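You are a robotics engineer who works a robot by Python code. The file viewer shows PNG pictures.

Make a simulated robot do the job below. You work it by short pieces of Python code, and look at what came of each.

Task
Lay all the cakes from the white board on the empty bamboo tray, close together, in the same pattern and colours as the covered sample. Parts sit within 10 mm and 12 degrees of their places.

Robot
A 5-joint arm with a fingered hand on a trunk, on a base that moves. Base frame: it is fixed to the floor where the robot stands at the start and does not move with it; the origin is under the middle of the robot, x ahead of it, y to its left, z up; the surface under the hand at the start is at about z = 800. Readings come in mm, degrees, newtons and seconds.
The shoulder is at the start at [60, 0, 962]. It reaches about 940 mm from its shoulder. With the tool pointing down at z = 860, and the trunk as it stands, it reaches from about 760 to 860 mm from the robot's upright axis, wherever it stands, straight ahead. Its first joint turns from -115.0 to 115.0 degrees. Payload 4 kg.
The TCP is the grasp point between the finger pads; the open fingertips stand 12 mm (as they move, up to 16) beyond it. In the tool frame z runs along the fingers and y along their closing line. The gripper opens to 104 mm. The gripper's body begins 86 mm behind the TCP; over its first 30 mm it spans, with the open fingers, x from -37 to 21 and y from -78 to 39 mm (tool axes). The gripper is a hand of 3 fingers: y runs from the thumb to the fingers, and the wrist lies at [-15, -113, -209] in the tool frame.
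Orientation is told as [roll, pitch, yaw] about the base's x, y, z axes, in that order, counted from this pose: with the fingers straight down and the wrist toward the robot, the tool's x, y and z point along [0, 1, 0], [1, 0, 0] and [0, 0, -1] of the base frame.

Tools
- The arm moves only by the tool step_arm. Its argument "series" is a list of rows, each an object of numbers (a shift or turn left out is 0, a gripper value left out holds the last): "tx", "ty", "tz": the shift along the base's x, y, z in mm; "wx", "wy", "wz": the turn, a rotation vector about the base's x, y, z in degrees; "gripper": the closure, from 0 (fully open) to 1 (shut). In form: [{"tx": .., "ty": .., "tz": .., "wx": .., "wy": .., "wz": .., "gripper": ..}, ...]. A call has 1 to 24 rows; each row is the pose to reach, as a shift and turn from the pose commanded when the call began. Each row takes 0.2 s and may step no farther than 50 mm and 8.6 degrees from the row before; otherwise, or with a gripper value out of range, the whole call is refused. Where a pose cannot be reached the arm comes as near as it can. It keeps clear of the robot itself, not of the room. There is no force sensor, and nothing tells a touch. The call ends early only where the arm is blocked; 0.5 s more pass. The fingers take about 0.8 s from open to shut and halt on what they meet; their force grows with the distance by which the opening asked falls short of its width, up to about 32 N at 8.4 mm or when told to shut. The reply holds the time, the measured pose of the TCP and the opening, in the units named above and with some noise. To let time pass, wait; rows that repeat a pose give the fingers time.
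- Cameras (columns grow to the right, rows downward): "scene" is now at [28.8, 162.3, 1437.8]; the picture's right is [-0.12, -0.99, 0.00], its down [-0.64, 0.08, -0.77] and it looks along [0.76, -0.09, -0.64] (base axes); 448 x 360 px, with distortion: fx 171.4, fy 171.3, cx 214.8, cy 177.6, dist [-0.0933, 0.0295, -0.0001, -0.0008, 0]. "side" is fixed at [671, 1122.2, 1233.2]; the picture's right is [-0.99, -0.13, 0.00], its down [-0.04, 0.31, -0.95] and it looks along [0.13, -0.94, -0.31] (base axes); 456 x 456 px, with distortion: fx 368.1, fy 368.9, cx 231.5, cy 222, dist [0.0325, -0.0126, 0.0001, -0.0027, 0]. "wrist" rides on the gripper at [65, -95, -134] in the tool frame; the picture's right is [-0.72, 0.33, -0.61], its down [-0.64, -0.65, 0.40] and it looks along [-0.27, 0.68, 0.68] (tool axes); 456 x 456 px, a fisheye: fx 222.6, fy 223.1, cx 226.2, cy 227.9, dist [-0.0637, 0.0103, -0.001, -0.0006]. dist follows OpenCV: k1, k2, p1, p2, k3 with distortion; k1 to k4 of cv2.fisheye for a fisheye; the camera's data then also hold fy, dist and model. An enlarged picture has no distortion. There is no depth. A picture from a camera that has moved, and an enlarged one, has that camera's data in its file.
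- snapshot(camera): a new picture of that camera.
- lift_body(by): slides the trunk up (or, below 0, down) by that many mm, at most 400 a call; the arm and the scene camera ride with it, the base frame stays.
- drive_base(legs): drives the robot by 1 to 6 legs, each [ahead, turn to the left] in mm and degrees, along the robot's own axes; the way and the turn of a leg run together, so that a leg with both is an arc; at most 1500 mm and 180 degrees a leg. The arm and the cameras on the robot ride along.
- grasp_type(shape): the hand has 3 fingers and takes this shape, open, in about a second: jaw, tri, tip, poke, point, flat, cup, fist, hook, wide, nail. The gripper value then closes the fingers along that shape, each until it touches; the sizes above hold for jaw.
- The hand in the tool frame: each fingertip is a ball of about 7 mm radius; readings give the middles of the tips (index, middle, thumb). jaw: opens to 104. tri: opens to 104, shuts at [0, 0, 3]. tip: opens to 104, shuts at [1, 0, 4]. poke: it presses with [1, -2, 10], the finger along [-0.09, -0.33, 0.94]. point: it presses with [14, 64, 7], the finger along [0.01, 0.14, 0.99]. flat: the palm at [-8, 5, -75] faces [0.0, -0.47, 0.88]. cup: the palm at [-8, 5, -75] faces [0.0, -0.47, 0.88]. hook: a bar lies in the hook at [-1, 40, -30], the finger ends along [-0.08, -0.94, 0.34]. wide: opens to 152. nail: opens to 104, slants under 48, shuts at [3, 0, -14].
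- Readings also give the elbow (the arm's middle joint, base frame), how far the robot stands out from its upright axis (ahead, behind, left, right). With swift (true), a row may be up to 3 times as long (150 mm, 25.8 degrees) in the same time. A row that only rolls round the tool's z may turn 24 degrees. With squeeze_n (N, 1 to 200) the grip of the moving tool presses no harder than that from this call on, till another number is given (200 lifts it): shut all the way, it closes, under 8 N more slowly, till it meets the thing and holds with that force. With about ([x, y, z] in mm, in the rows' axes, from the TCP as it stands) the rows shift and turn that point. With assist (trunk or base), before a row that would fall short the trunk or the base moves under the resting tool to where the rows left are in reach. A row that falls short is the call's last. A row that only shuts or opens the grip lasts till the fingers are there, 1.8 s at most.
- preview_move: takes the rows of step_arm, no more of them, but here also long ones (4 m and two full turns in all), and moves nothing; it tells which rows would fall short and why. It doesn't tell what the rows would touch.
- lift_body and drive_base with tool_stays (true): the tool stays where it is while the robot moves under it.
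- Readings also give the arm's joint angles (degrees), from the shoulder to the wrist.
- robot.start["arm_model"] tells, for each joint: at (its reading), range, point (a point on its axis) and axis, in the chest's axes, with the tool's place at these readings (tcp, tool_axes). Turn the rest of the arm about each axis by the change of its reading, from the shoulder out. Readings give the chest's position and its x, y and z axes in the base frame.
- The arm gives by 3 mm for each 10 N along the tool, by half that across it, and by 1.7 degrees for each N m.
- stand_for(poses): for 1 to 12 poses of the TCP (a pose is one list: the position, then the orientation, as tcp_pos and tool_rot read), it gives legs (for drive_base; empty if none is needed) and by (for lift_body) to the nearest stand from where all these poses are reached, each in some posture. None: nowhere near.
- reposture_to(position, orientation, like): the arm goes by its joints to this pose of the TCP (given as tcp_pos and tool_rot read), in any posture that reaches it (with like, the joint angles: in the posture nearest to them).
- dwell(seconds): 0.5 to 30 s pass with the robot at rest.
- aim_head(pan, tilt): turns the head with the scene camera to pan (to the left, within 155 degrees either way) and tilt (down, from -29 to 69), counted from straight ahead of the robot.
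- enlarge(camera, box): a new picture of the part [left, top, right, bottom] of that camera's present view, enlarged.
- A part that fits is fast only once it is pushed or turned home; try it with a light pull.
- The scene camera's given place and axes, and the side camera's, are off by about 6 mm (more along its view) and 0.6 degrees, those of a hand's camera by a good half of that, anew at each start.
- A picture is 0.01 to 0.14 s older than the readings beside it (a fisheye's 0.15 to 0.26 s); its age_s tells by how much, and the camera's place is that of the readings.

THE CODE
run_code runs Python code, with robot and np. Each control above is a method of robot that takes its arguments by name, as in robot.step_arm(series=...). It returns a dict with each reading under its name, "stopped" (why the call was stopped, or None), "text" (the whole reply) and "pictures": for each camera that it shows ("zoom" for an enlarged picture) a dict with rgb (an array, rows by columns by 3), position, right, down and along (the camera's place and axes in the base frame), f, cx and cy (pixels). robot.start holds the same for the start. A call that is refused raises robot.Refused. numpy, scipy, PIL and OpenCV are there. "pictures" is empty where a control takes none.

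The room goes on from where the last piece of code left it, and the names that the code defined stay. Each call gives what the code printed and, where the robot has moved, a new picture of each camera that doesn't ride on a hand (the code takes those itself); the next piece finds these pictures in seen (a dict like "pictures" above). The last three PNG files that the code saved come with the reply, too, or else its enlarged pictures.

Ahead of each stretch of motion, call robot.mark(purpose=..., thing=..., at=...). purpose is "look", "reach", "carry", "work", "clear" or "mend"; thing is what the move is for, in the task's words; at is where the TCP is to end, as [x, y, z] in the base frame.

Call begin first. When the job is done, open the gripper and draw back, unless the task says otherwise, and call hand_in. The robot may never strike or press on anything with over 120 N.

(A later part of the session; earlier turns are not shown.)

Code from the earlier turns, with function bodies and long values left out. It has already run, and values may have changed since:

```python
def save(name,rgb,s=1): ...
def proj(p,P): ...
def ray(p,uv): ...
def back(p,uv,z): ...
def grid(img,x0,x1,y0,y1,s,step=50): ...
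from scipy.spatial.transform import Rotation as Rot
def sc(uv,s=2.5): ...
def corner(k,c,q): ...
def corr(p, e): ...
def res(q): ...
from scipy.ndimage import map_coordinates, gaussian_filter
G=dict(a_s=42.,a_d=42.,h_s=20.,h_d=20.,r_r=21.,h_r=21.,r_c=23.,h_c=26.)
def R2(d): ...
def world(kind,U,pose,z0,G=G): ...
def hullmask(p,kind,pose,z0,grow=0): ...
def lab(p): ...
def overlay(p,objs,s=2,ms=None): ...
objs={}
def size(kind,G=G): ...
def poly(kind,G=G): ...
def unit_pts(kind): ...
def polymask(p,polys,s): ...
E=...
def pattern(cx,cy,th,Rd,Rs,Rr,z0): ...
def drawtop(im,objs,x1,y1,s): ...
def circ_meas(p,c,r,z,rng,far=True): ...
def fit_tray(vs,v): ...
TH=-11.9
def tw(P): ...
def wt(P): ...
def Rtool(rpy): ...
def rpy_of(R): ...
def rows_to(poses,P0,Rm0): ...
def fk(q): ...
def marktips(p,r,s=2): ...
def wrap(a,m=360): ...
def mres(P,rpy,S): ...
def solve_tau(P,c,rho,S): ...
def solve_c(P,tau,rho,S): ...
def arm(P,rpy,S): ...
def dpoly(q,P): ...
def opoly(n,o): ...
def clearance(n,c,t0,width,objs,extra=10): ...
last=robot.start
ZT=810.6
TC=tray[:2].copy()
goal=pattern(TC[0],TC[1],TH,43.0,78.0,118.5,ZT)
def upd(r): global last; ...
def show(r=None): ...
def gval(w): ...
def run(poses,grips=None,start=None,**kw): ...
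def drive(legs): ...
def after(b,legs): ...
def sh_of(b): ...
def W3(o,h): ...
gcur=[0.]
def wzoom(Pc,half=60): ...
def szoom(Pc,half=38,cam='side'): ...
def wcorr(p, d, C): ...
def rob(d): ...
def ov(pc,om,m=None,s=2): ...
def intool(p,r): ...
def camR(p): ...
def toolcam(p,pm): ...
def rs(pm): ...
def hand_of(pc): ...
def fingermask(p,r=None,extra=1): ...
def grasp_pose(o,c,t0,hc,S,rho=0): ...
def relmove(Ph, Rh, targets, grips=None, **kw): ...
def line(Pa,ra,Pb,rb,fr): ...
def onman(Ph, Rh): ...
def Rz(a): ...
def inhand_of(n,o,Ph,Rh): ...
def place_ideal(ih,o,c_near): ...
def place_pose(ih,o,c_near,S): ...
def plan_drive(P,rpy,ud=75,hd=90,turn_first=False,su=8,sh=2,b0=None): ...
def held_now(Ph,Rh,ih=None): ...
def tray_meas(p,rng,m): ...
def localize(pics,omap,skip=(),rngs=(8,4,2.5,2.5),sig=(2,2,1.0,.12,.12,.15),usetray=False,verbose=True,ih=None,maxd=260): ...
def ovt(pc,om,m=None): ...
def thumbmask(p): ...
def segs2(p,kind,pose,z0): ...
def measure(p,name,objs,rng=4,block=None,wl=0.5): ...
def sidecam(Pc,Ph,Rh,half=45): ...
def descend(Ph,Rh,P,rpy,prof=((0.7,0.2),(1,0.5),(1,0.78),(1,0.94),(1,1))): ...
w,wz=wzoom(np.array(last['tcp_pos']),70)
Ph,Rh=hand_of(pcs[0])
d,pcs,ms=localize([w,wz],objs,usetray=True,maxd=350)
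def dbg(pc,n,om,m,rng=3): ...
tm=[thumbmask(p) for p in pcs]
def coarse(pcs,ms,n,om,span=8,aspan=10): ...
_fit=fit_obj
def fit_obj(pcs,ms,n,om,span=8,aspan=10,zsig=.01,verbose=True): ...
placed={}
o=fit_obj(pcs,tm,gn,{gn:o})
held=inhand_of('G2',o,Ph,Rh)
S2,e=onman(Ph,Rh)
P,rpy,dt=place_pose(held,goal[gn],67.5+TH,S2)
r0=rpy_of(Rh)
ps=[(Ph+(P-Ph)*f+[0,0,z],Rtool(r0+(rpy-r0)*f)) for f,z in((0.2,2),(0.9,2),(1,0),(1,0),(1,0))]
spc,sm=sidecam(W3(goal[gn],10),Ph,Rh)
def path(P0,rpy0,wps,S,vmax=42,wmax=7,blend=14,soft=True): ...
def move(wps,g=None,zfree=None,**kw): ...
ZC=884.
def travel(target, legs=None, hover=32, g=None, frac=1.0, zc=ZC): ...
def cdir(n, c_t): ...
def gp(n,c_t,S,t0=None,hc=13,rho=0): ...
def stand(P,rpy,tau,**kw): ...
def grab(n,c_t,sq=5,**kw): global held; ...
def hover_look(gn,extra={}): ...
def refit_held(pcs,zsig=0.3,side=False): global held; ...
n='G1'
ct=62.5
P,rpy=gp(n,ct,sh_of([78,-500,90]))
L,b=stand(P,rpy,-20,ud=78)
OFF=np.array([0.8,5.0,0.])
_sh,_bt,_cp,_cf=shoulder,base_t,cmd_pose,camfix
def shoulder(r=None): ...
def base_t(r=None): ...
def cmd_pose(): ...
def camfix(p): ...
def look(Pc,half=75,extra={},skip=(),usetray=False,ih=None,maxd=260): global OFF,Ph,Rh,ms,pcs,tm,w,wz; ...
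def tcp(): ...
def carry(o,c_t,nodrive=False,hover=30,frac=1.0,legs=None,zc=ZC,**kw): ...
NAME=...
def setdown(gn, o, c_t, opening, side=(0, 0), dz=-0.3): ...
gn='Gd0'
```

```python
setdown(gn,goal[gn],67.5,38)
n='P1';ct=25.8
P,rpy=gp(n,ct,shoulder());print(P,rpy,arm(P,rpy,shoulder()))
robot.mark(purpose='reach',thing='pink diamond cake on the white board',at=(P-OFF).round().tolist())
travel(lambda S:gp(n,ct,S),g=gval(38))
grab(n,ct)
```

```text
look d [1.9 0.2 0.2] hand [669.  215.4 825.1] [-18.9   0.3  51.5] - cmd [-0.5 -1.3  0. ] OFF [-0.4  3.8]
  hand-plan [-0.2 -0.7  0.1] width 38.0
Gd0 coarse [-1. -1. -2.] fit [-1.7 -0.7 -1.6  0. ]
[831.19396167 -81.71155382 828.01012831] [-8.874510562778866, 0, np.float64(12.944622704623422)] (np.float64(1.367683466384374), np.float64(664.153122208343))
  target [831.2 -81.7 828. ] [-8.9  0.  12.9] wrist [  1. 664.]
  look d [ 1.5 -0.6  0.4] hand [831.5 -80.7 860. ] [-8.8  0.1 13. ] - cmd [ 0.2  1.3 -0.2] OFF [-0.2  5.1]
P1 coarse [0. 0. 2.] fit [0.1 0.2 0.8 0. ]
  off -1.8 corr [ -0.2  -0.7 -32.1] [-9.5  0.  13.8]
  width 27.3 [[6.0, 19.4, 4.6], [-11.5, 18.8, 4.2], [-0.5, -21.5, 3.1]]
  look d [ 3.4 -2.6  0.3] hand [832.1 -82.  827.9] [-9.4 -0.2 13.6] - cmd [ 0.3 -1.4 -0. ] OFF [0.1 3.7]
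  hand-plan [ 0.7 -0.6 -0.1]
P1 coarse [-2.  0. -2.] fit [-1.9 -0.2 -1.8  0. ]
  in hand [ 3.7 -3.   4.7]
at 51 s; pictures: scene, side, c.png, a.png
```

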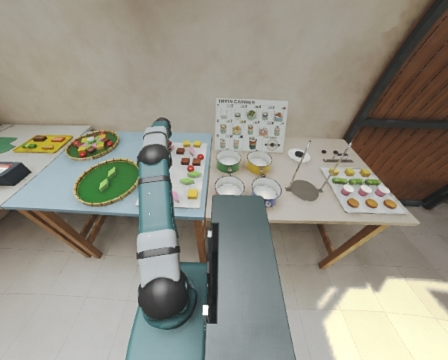

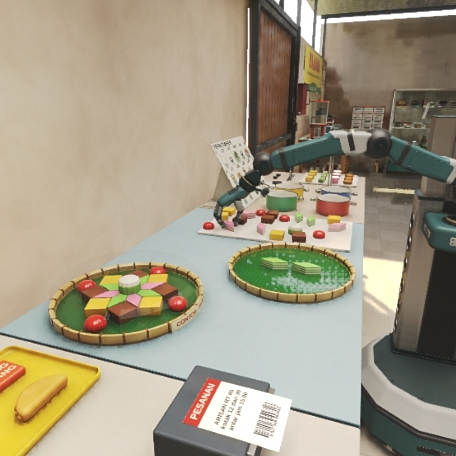

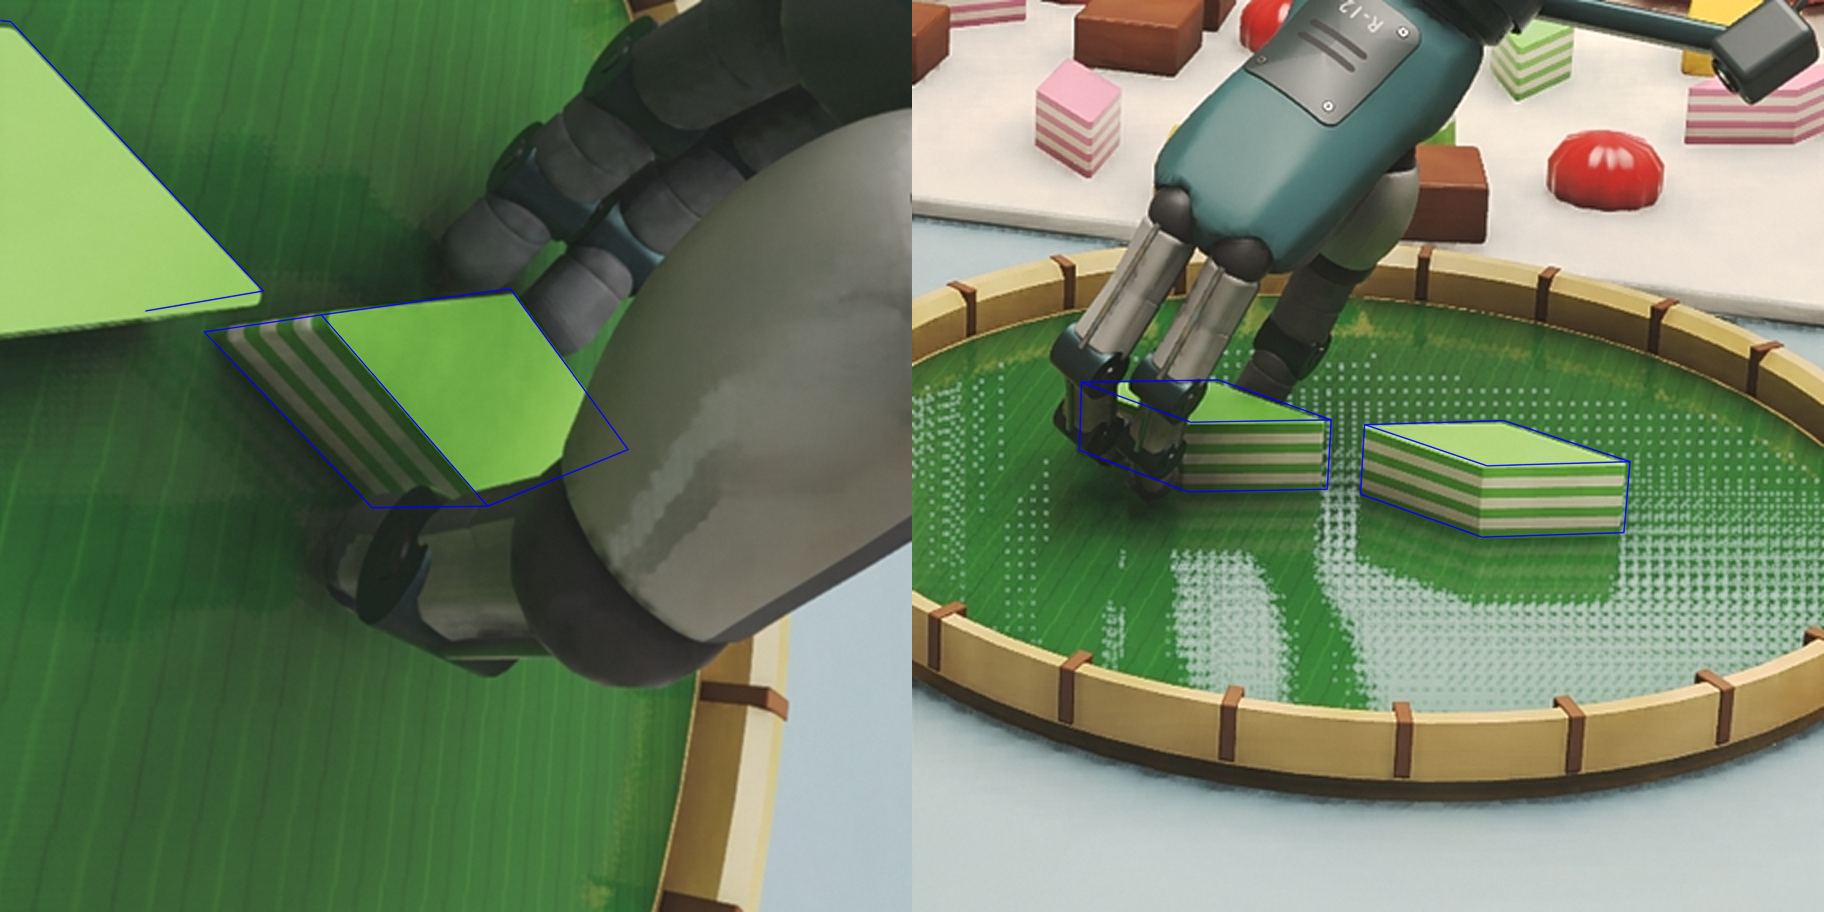

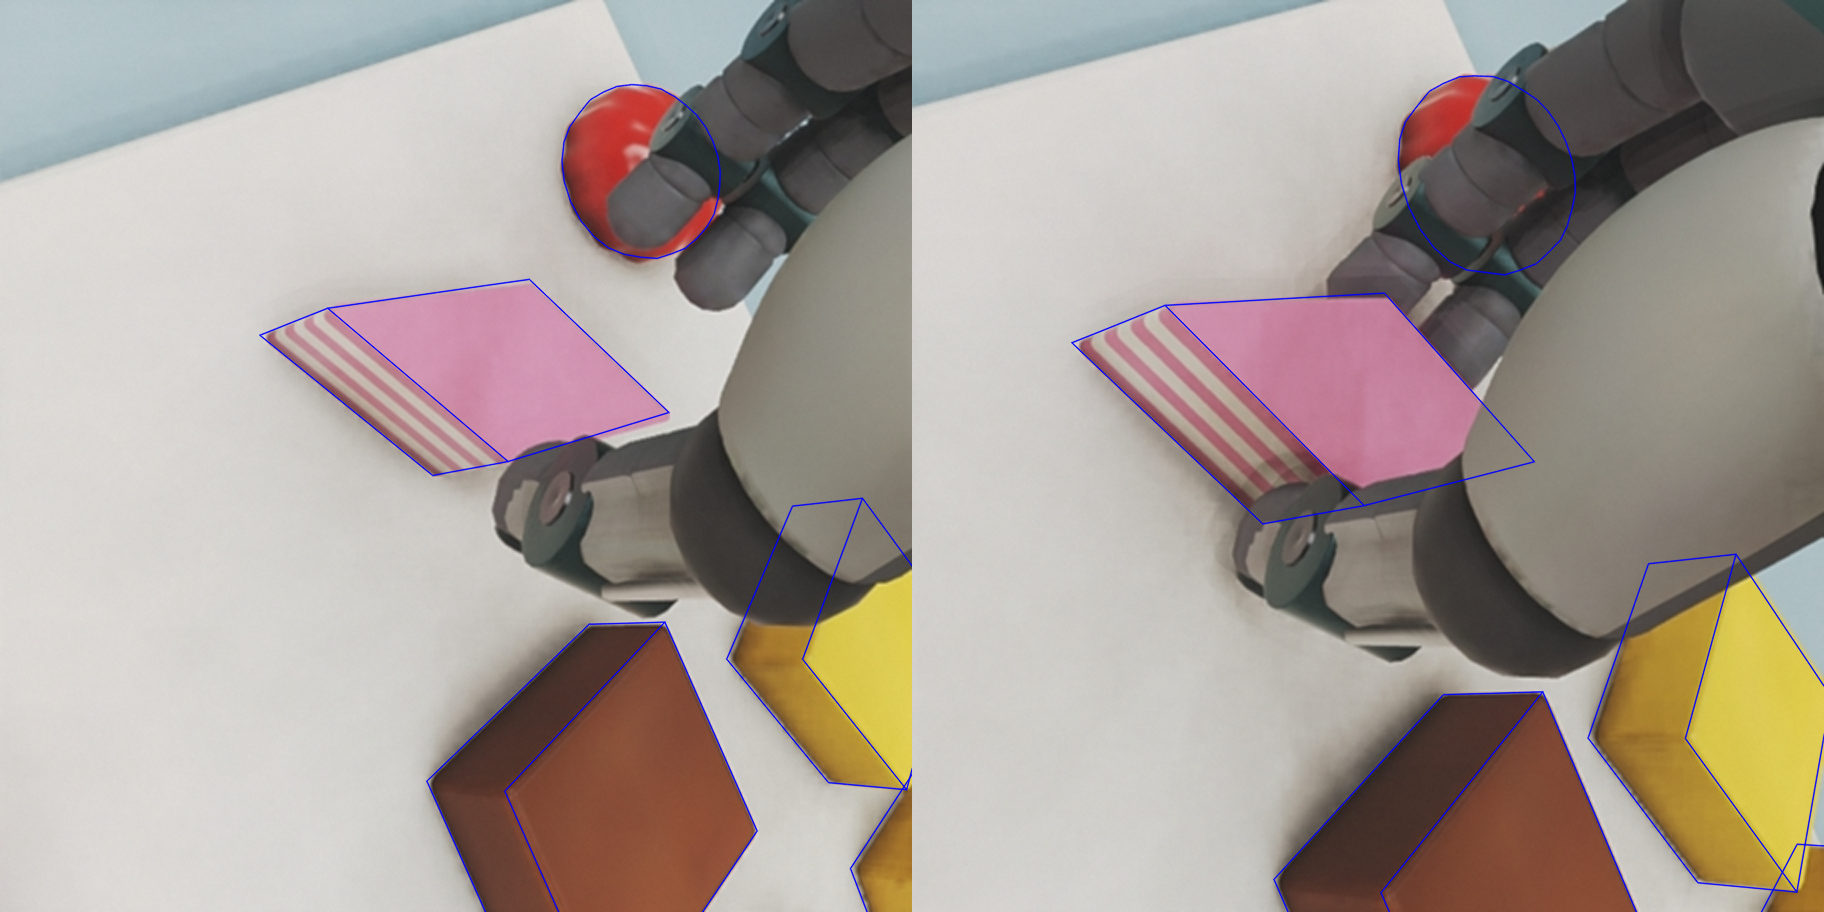

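```python
G.update(L_d=38.5,W_d=16.1)
def cdir(n,c_t):
    o=objs[n];c=c_t+TH
    if n[0] in 'YB': return c+wrap(o[2]-c,90)
    if n[0] in 'PG': return min((c+wrap(o[2]+s*67.5-c,180) for s in(1,-1)),key=lambda x:abs(x-c))
    return c
LEGS=[np.array([[432,-225],[480,-225],[480,-88],[432,-88.]]),np.array([[432,735],[480,735],[480,866],[432,866.]])]
def legclear(L,b0=None):
    b=base_t() if b0 is None else b0;m=1e9
    for a,t in L:
        for f in np.linspace(0,1,25): q=after(b,[[a*f,t*f]]);m=min(m,*[dpoly(q[:2],P) for P in LEGS])
        b=after(b,[[a,t]])
    return m-326
_drive=drive
def drive(L):
    c=legclear(L);print('  clear of the table legs by',round(c));assert c>14
    return _drive(L)
def away(a_t,d): return R2(a_t+TH)@[d,0]
gn='Pd3';carry(goal[gn],22.5,ud=95,hd=85,sh=1)
S=shoulder()
for n,ct,g_,c2 in(('P3',-51.3,'Pd5',-22.5),('P2',-1.2,'Pd7',22.5)):
    P,rpy=gp(n,ct,S);a=arm(P,rpy,S);ih=inhand_of(n,objs[n],P,Rtool(rpy));P2,r2,dt=place_pose(ih,goal[g_],c2+TH,S)
    print(n,np.round(rpy,1),'q1',round(base_t()[2]+TH-a[0],1),round(a[1]),'tilt change',round(dt,1))
```

```text
plan [[378.3, -5.5]] -> [ 94.1 225.9  85. ] q1 74.0 wrist dist 343
  hand before the drive (table) [509.  40.]
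  clear of the table legs by 27
drove [[378.3, -5.5]] -> [ 91.  228.8  85.2] t 56.9
  target [606.4 256.9 826.9] [-9.7 -0.2 11.2] wrist [ -1. 345.]
  look d [ 1.4 -0.9  1.8] hand [605.7 257.5 859.7] [-9.7 -0.4 11.4] - cmd [-0.9  0.5  2.6] OFF [-0.8  4.2]
P1 coarse [ 1.  0. -2.] fit [ 1.4 -0.  -2.5  0.1]
  tilt change -2.1 corr [ -0.7  -0.3 -32.9]
P3 [ 19.5   0.  -63.2] q1 112.7 657 tilt change -1.3
P2 [-13.5   0.  -13.1] q1 103.6 540 tilt change -1.8
at 58 s; pictures: scene, side, b.png
```

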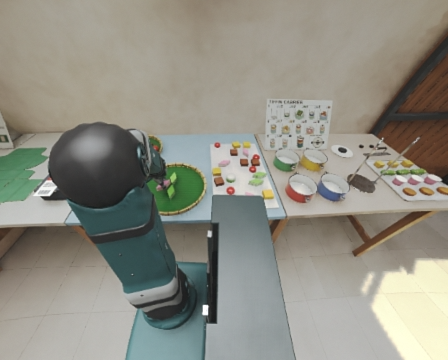

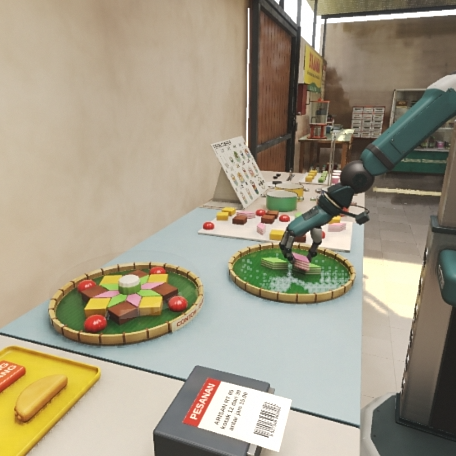

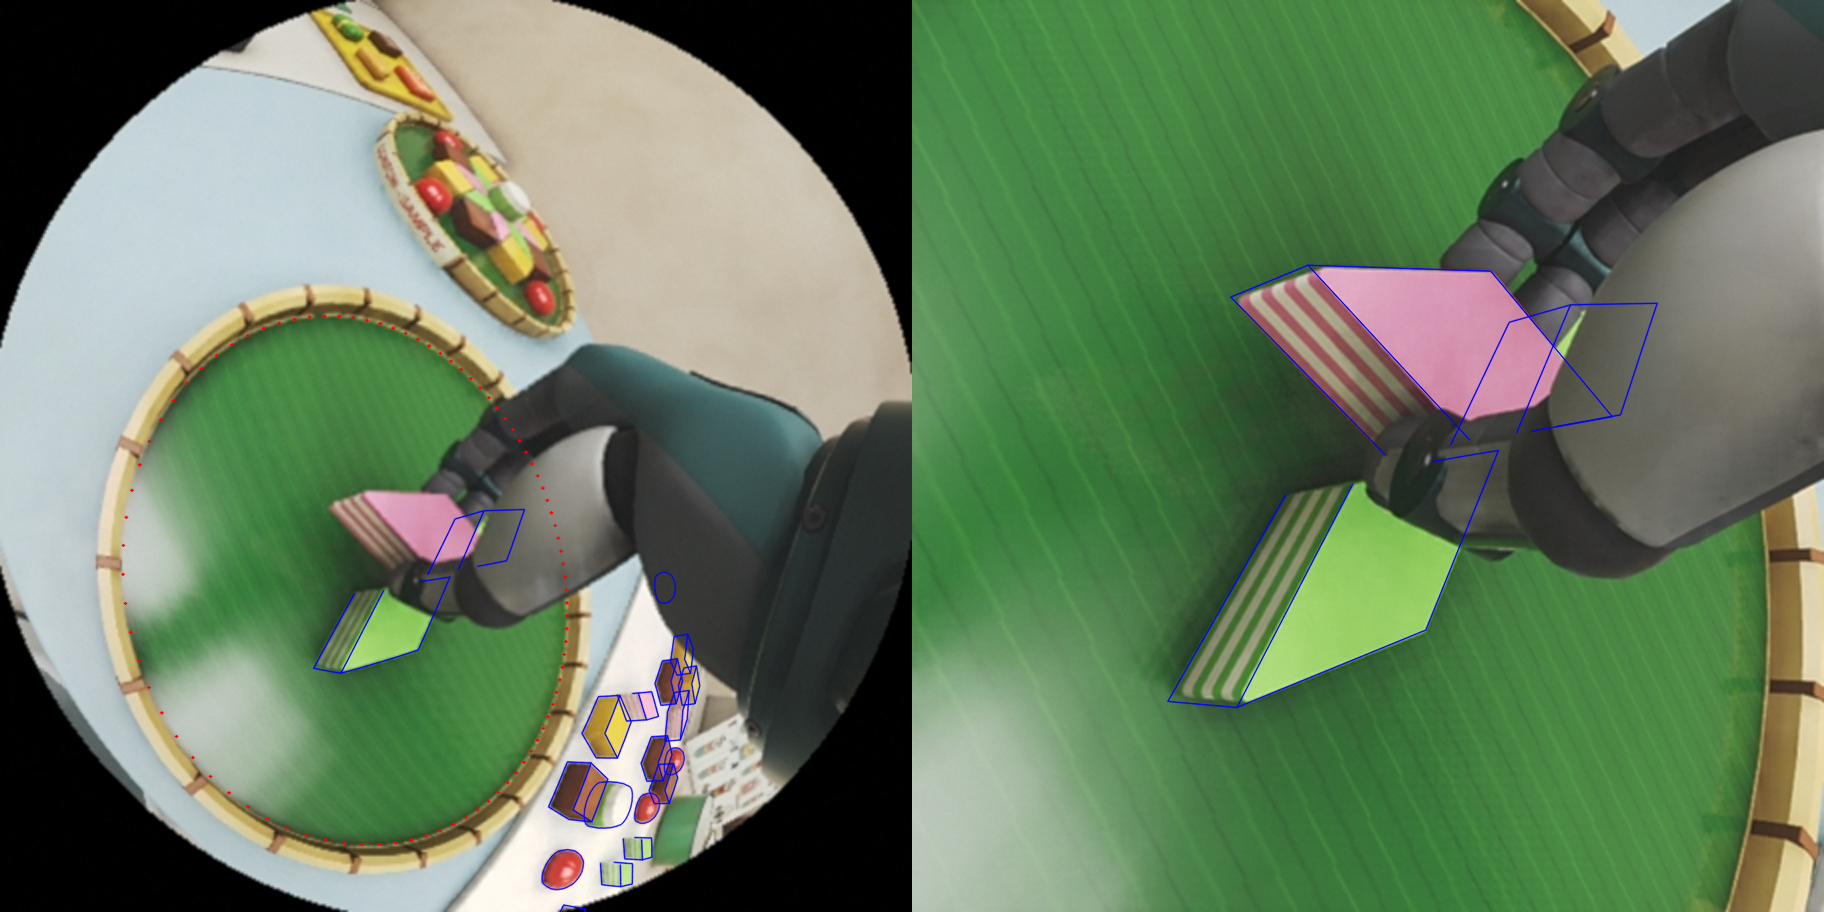

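```python
def tips_world(P,R,opening=None,T=None):
    T=np.array(last['fingertips'] if T is None else T,float)
    if opening is not None: T[:-1,1]=opening/2+6.6;T[-1,1]=-opening/2-8
    return T@R.T+P
def finger_clear(P,R,om,opening=None,T=None):
    Tw=tips_world(P,R,opening,T);out=[]
    for i,t in enumerate(Tw):
        th=i==len(Tw)-1;kn=t+R@([0,-9,-15] if th else [1,11,-11]);best=(99,'')
        for n,o in om.items():
            top=o[3]+size(n[0])[1]
            for q,r in((t,8 if th else 7),(t+R@[0,-3 if th else 2,1],7),((t+kn)/2,7.5),(kn,9 if th else 8.5)):
                dh=max(dpoly(q[:2],opoly(n,o)),0);best=min(best,(round(float(np.hypot(dh,max(q[2]-top,0))-r),1),n))
        out.append(best)
    return out
P,rpy,dt=place_pose(held,goal[gn],22.5+TH,onman(Ph,Rh)[0]);R=Rtool(rpy);ex=R2(rpy[2])@[0,1]
print('tips about the cake centre (along, across)',[((t[:2]-goal[gn][:2])@R2(rpy[2])).round(1).tolist() for t in tips_world(P,R)])
for s_ in(0,2,4,6,8): print(s_,finger_clear(P+np.r_[ex*s_,0],R,placed),finger_clear(P+np.r_[ex*s_,0],R,placed,36))
```

```text
tips about the cake centre (along, across) [[21.0, 2.6], [20.7, -14.6], [-19.5, -2.9]]
0 [(28.3, 'Gd4'), (16.8, 'Gd4'), (-3.8, 'Gd4')] [(32.2, 'Gd4'), (20.8, 'Gd0'), (-4.1, 'Gd4')]
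2 [(29.6, 'Gd4'), (18.1, 'Gd4'), (-1.8, 'Gd4')] [(33.5, 'Gd4'), (22.1, 'Gd4'), (-2.1, 'Gd4')]
4 [(31.0, 'Gd4'), (19.4, 'Gd4'), (0.2, 'Gd4')] [(34.9, 'Gd4'), (23.5, 'Gd4'), (-0.1, 'Gd4')]
6 [(32.3, 'Gd4'), (20.7, 'Gd4'), (2.2, 'Gd4')] [(36.2, 'Gd4'), (24.8, 'Gd4'), (1.9, 'Gd4')]
8 [(33.6, 'Gd4'), (22.1, 'Gd4'), (4.2, 'Gd4')] [(37.5, 'Gd4'), (26.1, 'Gd4'), (3.9, 'Gd4')]
at 58 s; pictures: none, as the robot has not moved
```

```python
def zfix(Ph):
    Q=Ph.copy();Q[2]=cmd_pose()[0][2]+0.1;return Q
def relmove(Ph,Rh,targets,grips=None,**kw): return run(targets,grips,(zfix(Ph),Rh),**kw)
def descend(Ph,Rh,P,rpy,prof):
    Ph=zfix(Ph);r0=rpy_of(Rh);dr=wrap(np.array(rpy)-r0)
    return [(Ph+(P-Ph)*[f,f,fz],Rtool(r0+dr*f)) for f,fz in prof]
def fixc(P,c,rho,S): return P,Rtool([solve_tau(P,c,rho,S),rho,c])
S2=onman(Ph,Rh)[0];o7=goal[gn]+np.r_[ex*7,0,0]
P,rpy,dt=place_pose(held,o7,22.5+TH,S2);P[2]-=0.2
ps=descend(Ph,Rh,P,rpy,((0.8,0.08),(1,0.35),(1,0.7),(1,0.92),(1,1)))
P2=P+np.r_[ex*6.5,0.5];p2=fixc(P2,rpy[2],rpy[1],S2)
relmove(Ph,Rh,ps+[ps[-1],p2,p2,p2],[None]*5+[gval(37),None,None,1.0],squeeze_n=5);gcur[0]=1.;print(last['grip_width'],last['fingertips'])
look(W3(o7,12),usetray=True,extra={gn:o7},skip=[gn]);print((Ph-P2).round(1))
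o=fit_obj(pcs,tm,gn,{**placed,gn:o7},span=6);held=inhand_of('P1',o,Ph,Rh);print('from goal',(o-goal[gn]).round(1))
P,rpy,dt=place_pose(held,goal[gn],22.5+TH,onman(Ph,Rh)[0]);print(dt,finger_clear(P,Rtool(rpy),placed),finger_clear(P,Rtool(rpy),placed,36))
spc,sm=sidecam(np.r_[TC,ZT+10],Ph,Rh,40)
save('c.png',np.hstack([ov(pcs[1],{**placed,gn:o}),ov(spc,{**placed,gn:o})]))
```

```text
24.1 [[6.2, 13.5, 3.8], [-10.6, 18.9, 4.2], [-0.1, -21.9, 2.8]]
  look d [ 1.9 -1.8  1.1] hand [602.4 270.3 827.6] [-10.2  -0.2  13.6] - cmd [0.4 0.5 0.7] OFF [-0.4  4.7]
[0.6 0.  0.5]
Pd3 coarse [-1. -2. -8.] fit [-0.6 -2.5 -8.3  0. ]
from goal [-2.3  4.3 -8.3  0. ]
-6.719190054808399 [(31.4, 'Gd4'), (26.9, 'Gd4'), (2.4, 'Gd4')] [(40.6, 'Gd4'), (31.7, 'Gd4'), (1.6, 'Gd4')]
at 62 s; pictures: scene, side, c.png
```

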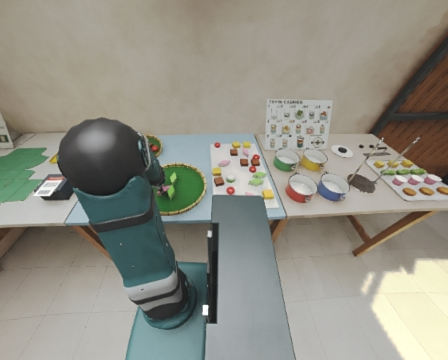

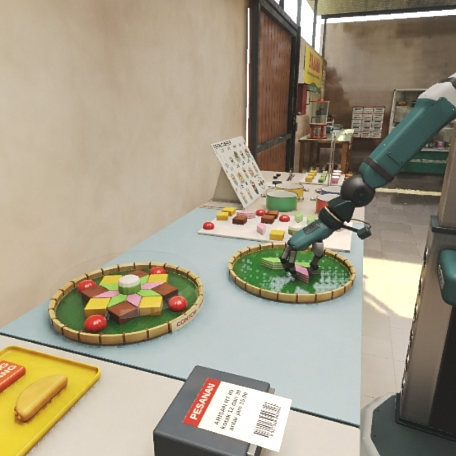

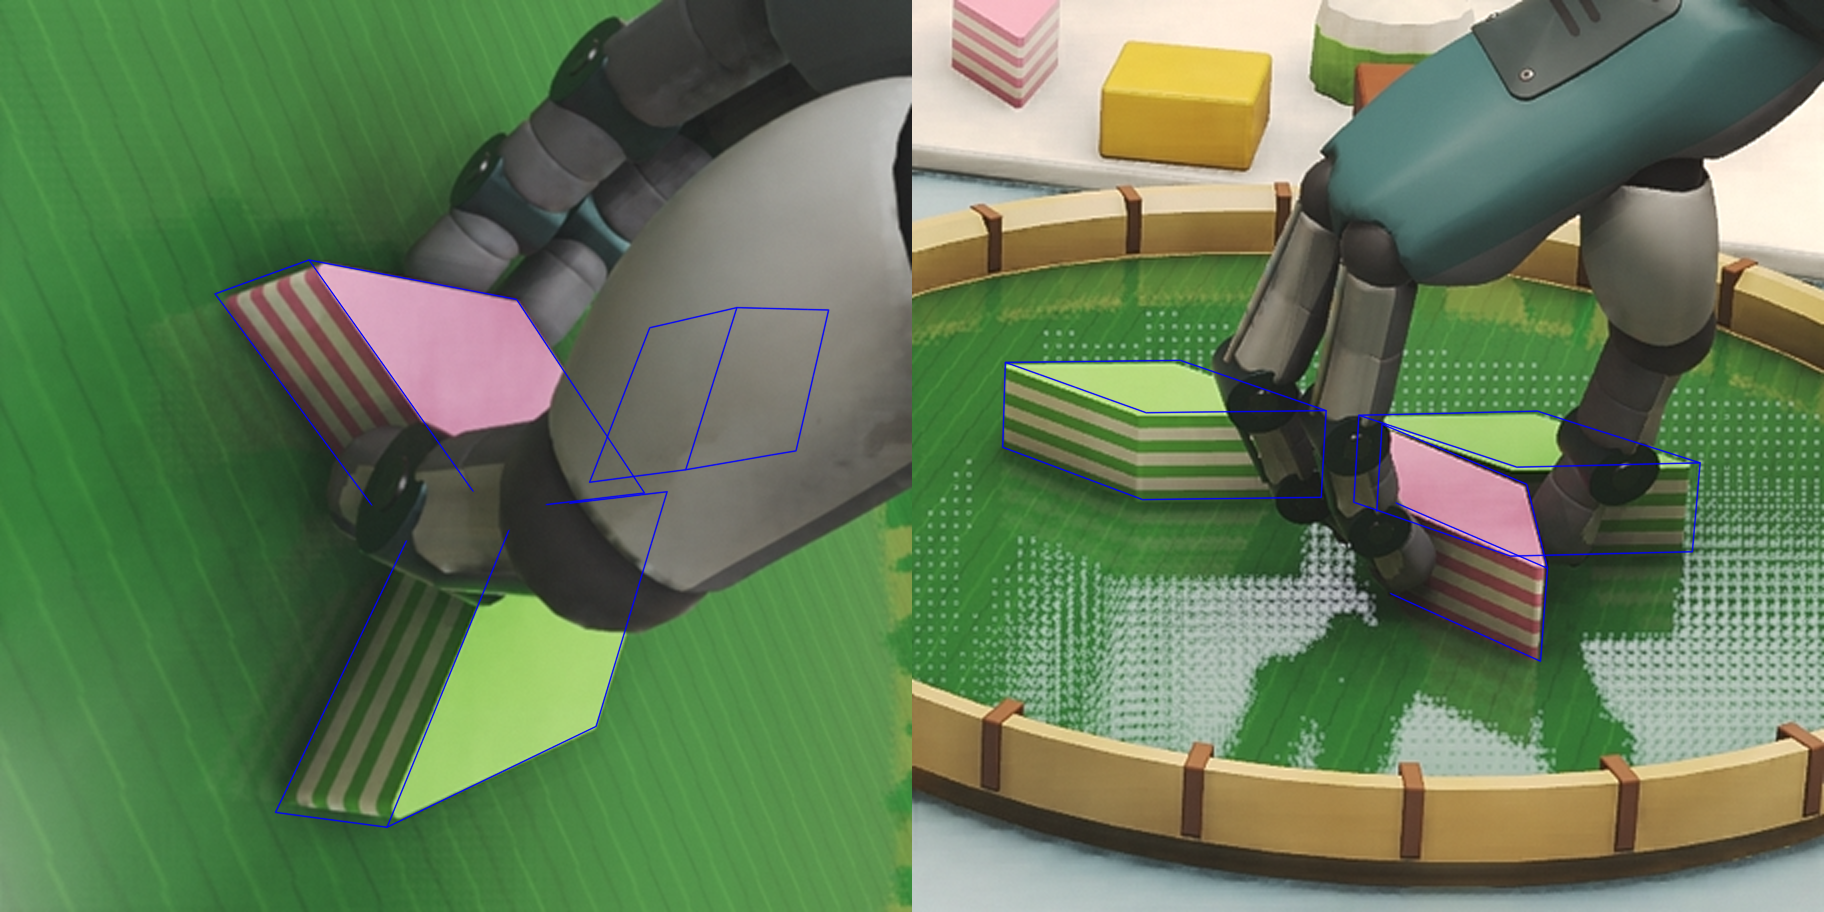

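```python
r0=rpy_of(Rh);Pz=zfix(Ph)
ps=[(Pz+(P-Pz)*f+[0,0,z],Rtool(r0+(rpy-r0)*fr)) for f,fr,z in((0.0,0.3,2.5),(0.5,0.8,3.5),(1,1,3),(1,1,0.5),(1,1,0))]
S2=onman(Ph,Rh)[0];ps=[fixc(p,rpy_of(R)[2],rpy_of(R)[1],S2) for p,R in ps]
relmove(Ph,Rh,ps+[ps[-1]],[None]*5+[gval(36)]);gcur[0]=gval(36)
look(W3(goal[gn],12),usetray=True,extra={gn:goal[gn]},skip=[gn]);print('hand-plan',(Ph-P).round(1),last['grip_width'],last['fingertips'])
placed[gn]=fit_obj(pcs,tm,gn,{**placed,gn:goal[gn]},span=6)
fit_obj(pcs,tm,'Gd4',placed,span=4)
spc,sm=sidecam(np.r_[TC,ZT+10],Ph,Rh,40)
save('c.png',np.hstack([ov(pcs[1],placed),ov(spc,placed)]))
```

```text
look d [ 2.3 -1.2 -0.1] hand [603.3 266.3 827. ] [-16.9  -0.2  21.8] - cmd [-0.3 -0.9  0.1] OFF [-0.7  3.8]
hand-plan [-0.1 -0.4  0.1] 35.1 [[7.1, 24.6, 4.2], [-10.6, 24.3, 4.1], [-0.4, -27.0, 3.2]]
Pd3 coarse [ 0. -1.  0.] fit [ 0.  -0.7  0.6  0. ]
Gd4 coarse [ 0. -1. -2.] fit [-0.1 -0.3 -1.3  0. ]
at 64 s; pictures: scene, side, c.png
```

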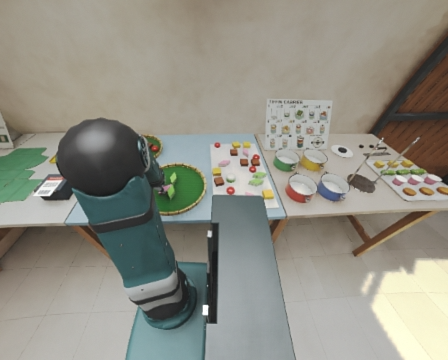

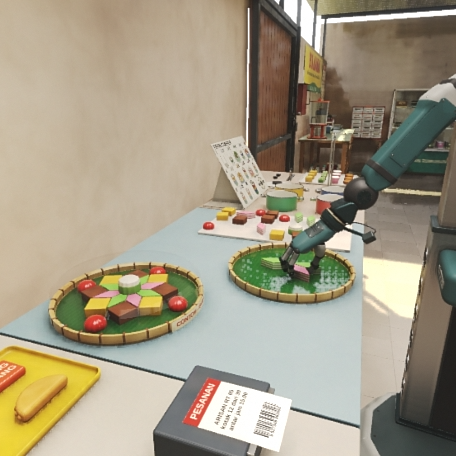

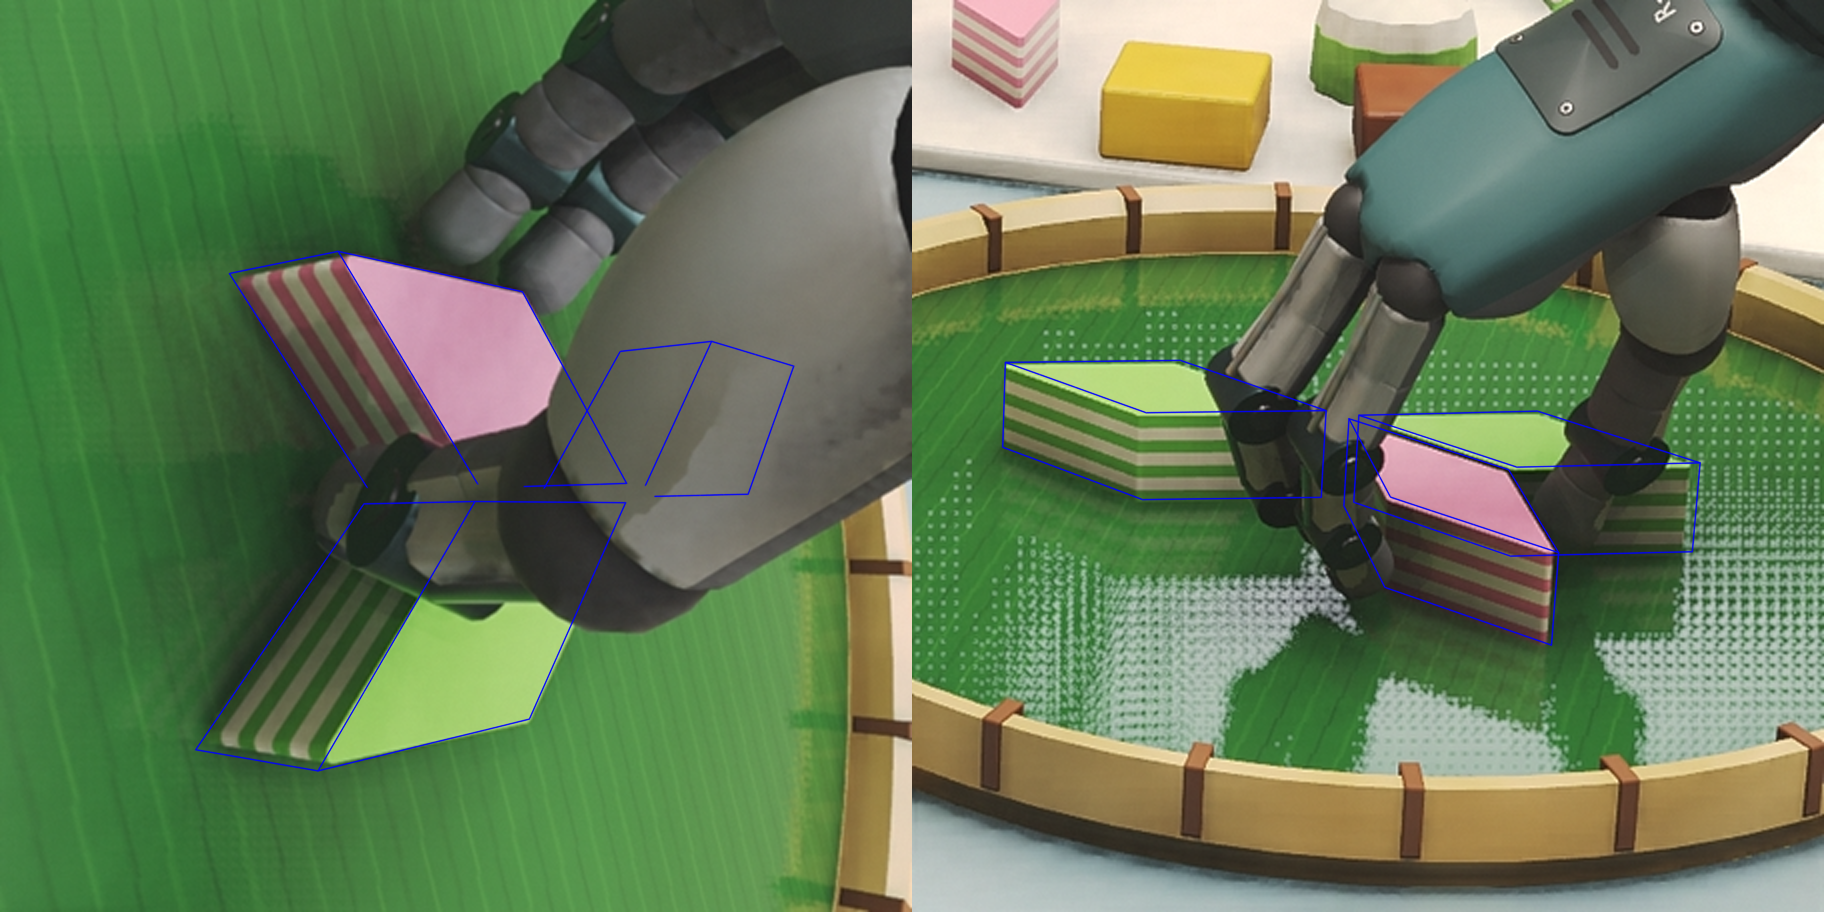

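```python
Pc,Rc=cmd_pose();r=rpy_of(Rc)
robot.mark(purpose='clear',thing='pink diamond cake',at=(np.r_[Pc[:2],ZC]-OFF).round().tolist())
move([(np.r_[Pc[:2],ZC],r[0],r[1])],soft=False)
robot.mark(purpose='reach',thing='pink diamond cake on the white board',at=(W3(objs['P3'],17)-OFF).round().tolist())
upd(robot.grasp_type(shape='tip'));gcur[0]=0.;show()
sz=szoom(tcp()+[0,0,20],50);w=robot.snapshot(camera='wrist')['pictures']['wrist']
save('a.png',np.hstack([marktips(corr(sz,E[1]),last),ov(camfix(w),placed)]))
```

```text
t 66.2 tcp [602.1, 261.6, 883.1] [-17.0, -0.4, 21.8] w 93.3 tips [[0.9, 54.0, 3.9], [-9.0, -4.0, -43.9], [0.5, -58.2, 2.1]] q [72.6, 0.2, 0.0, 132.6, 0.0, 6.8, -26.8] base_t [ 90.1 228.4  85.2] chest z 962.0
at 69 s; pictures: scene, side, a.png
```

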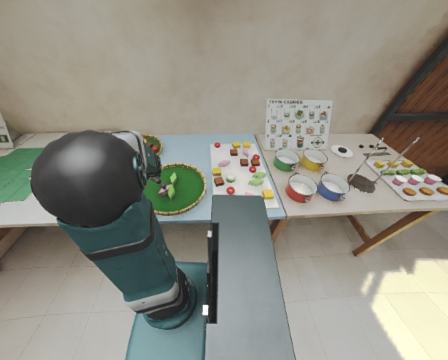

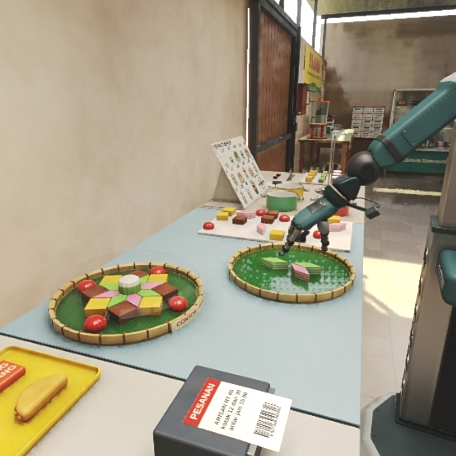

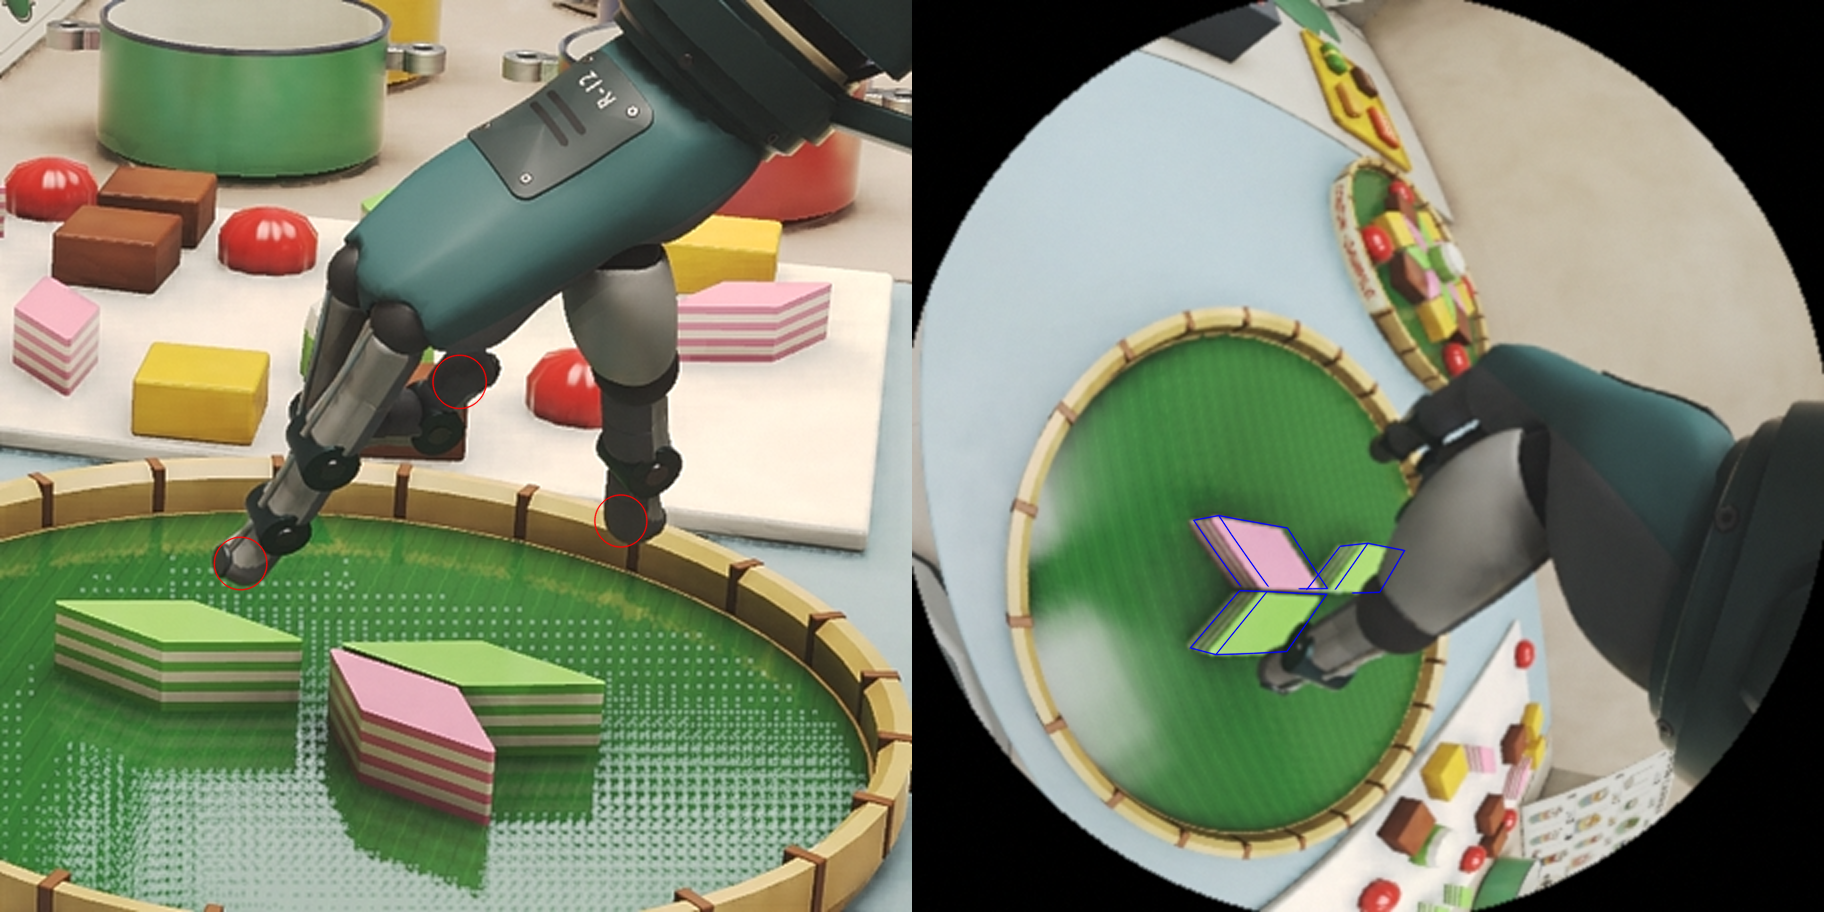

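```python
SHAPE=['tip']
def gp(n,c_t,S,t0=None,hc=13,rho=0,skew=8):
    c=cdir(n,c_t)
    if SHAPE[0]=='tip':
        if n[0] in 'PG': c+=skew*np.sign(wrap(objs[n][2]-c,180))
        return grasp_pose(objs[n],c,-0.4 if t0 is None else t0,hc+1,S,rho)
    if t0 is None: t0=2.5
    P,rpy=grasp_pose(objs[n],c,t0,hc,S,rho);return grasp_pose(objs[n],c,t0,hc+2.5*np.sin(np.radians(rpy[0])),S,rho)
def tipT(): return [[0.8,20,4],[0.3,-21,3.2]]
def pre(n,ct,g_,c2,S=None,S_2=None,**kw):
    S=shoulder() if S is None else S;S_2=S if S_2 is None else S_2
    P,rpy=gp(n,ct,S,**kw);a=arm(P,rpy,S);ih=inhand_of(n,objs[n],P,Rtool(rpy));o=goal[g_] if isinstance(g_,str) else g_;P2,r2,dt=place_pose(ih,o,c2+TH,S_2)
    T=tipT() if SHAPE[0]=='tip' else [[6,20,4],[-11,20,4],[0,-21,3.2]];wd={'P':30,'G':30,'Y':42,'B':42,'R':41,'C':48}[n[0]]
    print(n,np.round(rpy,1),'psi',round(a[0]-TH,1),'q1',round(base_t()[2]+TH-a[0],1),'wrist',round(a[1]),'tilt change',round(dt,1),'place wrist',np.round(arm(P2,r2,S_2)))
    print('   pick room',finger_clear(P,Rtool(rpy),{k:v for k,v in objs.items() if k!=n},wd+9,T),'place room',finger_clear(P2,Rtool(r2),placed,wd+6,T))
pre('P3',-51.3,'Pd5',-22.5);pre('P2',-1.2,'Pd7',22.5)
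n='P3';ct=-51.3
P,rpy=gp(n,ct,shoulder())
if base_t()[2]+TH-arm(P,rpy,shoulder())[0]<111.3:
    travel(lambda S:gp(n,ct,S),g=gval(40));show()
    look(W3(objs[n],15));save('a.png',np.hstack([ov(pcs[0],objs),ov(pcs[1],objs,tm[1])]))
```

```text
P3 [ 12.5   0.  -55.2] psi -27.3 q1 112.5 wrist 669 tilt change -1.0 place wrist [-12. 325.]
   pick room [(21.3, 'Y2'), (19.5, 'B1')] place room [(26.0, 'Gd4'), (4.3, 'Gd4')]
P2 [ -7.3   0.  -21.1] psi -18.8 q1 104.0 wrist 545 tilt change -1.7 place wrist [ -9. 396.]
   pick room [(49.4, 'B1'), (11.6, 'Y3')] place room [(1.4, 'Gd0'), (24.4, 'Gd0')]
at 69 s; pictures: none, as the robot has not moved
```

```python
travel(lambda S:gp(n,ct,S),[[0,-3]],g=gval(40));show()
look(W3(objs[n],15));save('a.png',np.hstack([ov(pcs[0],objs),ov(pcs[1],objs,tm[1])]))
```

```text
hand before the drive (table) [824. -13.]
  clear of the table legs by 140
drove [[0, -3]] -> [ 92.6 229.7  82.1] t 76.1
  target [ 782.1 -216.9  829.4] [ 12.3   0.  -55.2] wrist [-39. 664.]
t 77.2 tcp [781.8, -221.2, 862.2] [12.4, -0.3, -55.2] w 39.8 tips [[-0.2, 27.8, 4.1], [-9.8, -2.6, -47.4], [0.3, -27.5, 3.3]] q [109.7, 58.1, 0.0, 45.4, 0.0, 37.6, 20.0] base_t [ 92.5 229.6  82.2] chest z 962.0
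  look d [ 2.1 -0.8 -1.6] hand [ 783.5 -217.5  861.9] [ 12.4  -0.1 -55.1] - cmd [ 1.8 -0.4  0.9] OFF [1.1 3.5]
at 77 s; pictures: scene, side, a.png
```

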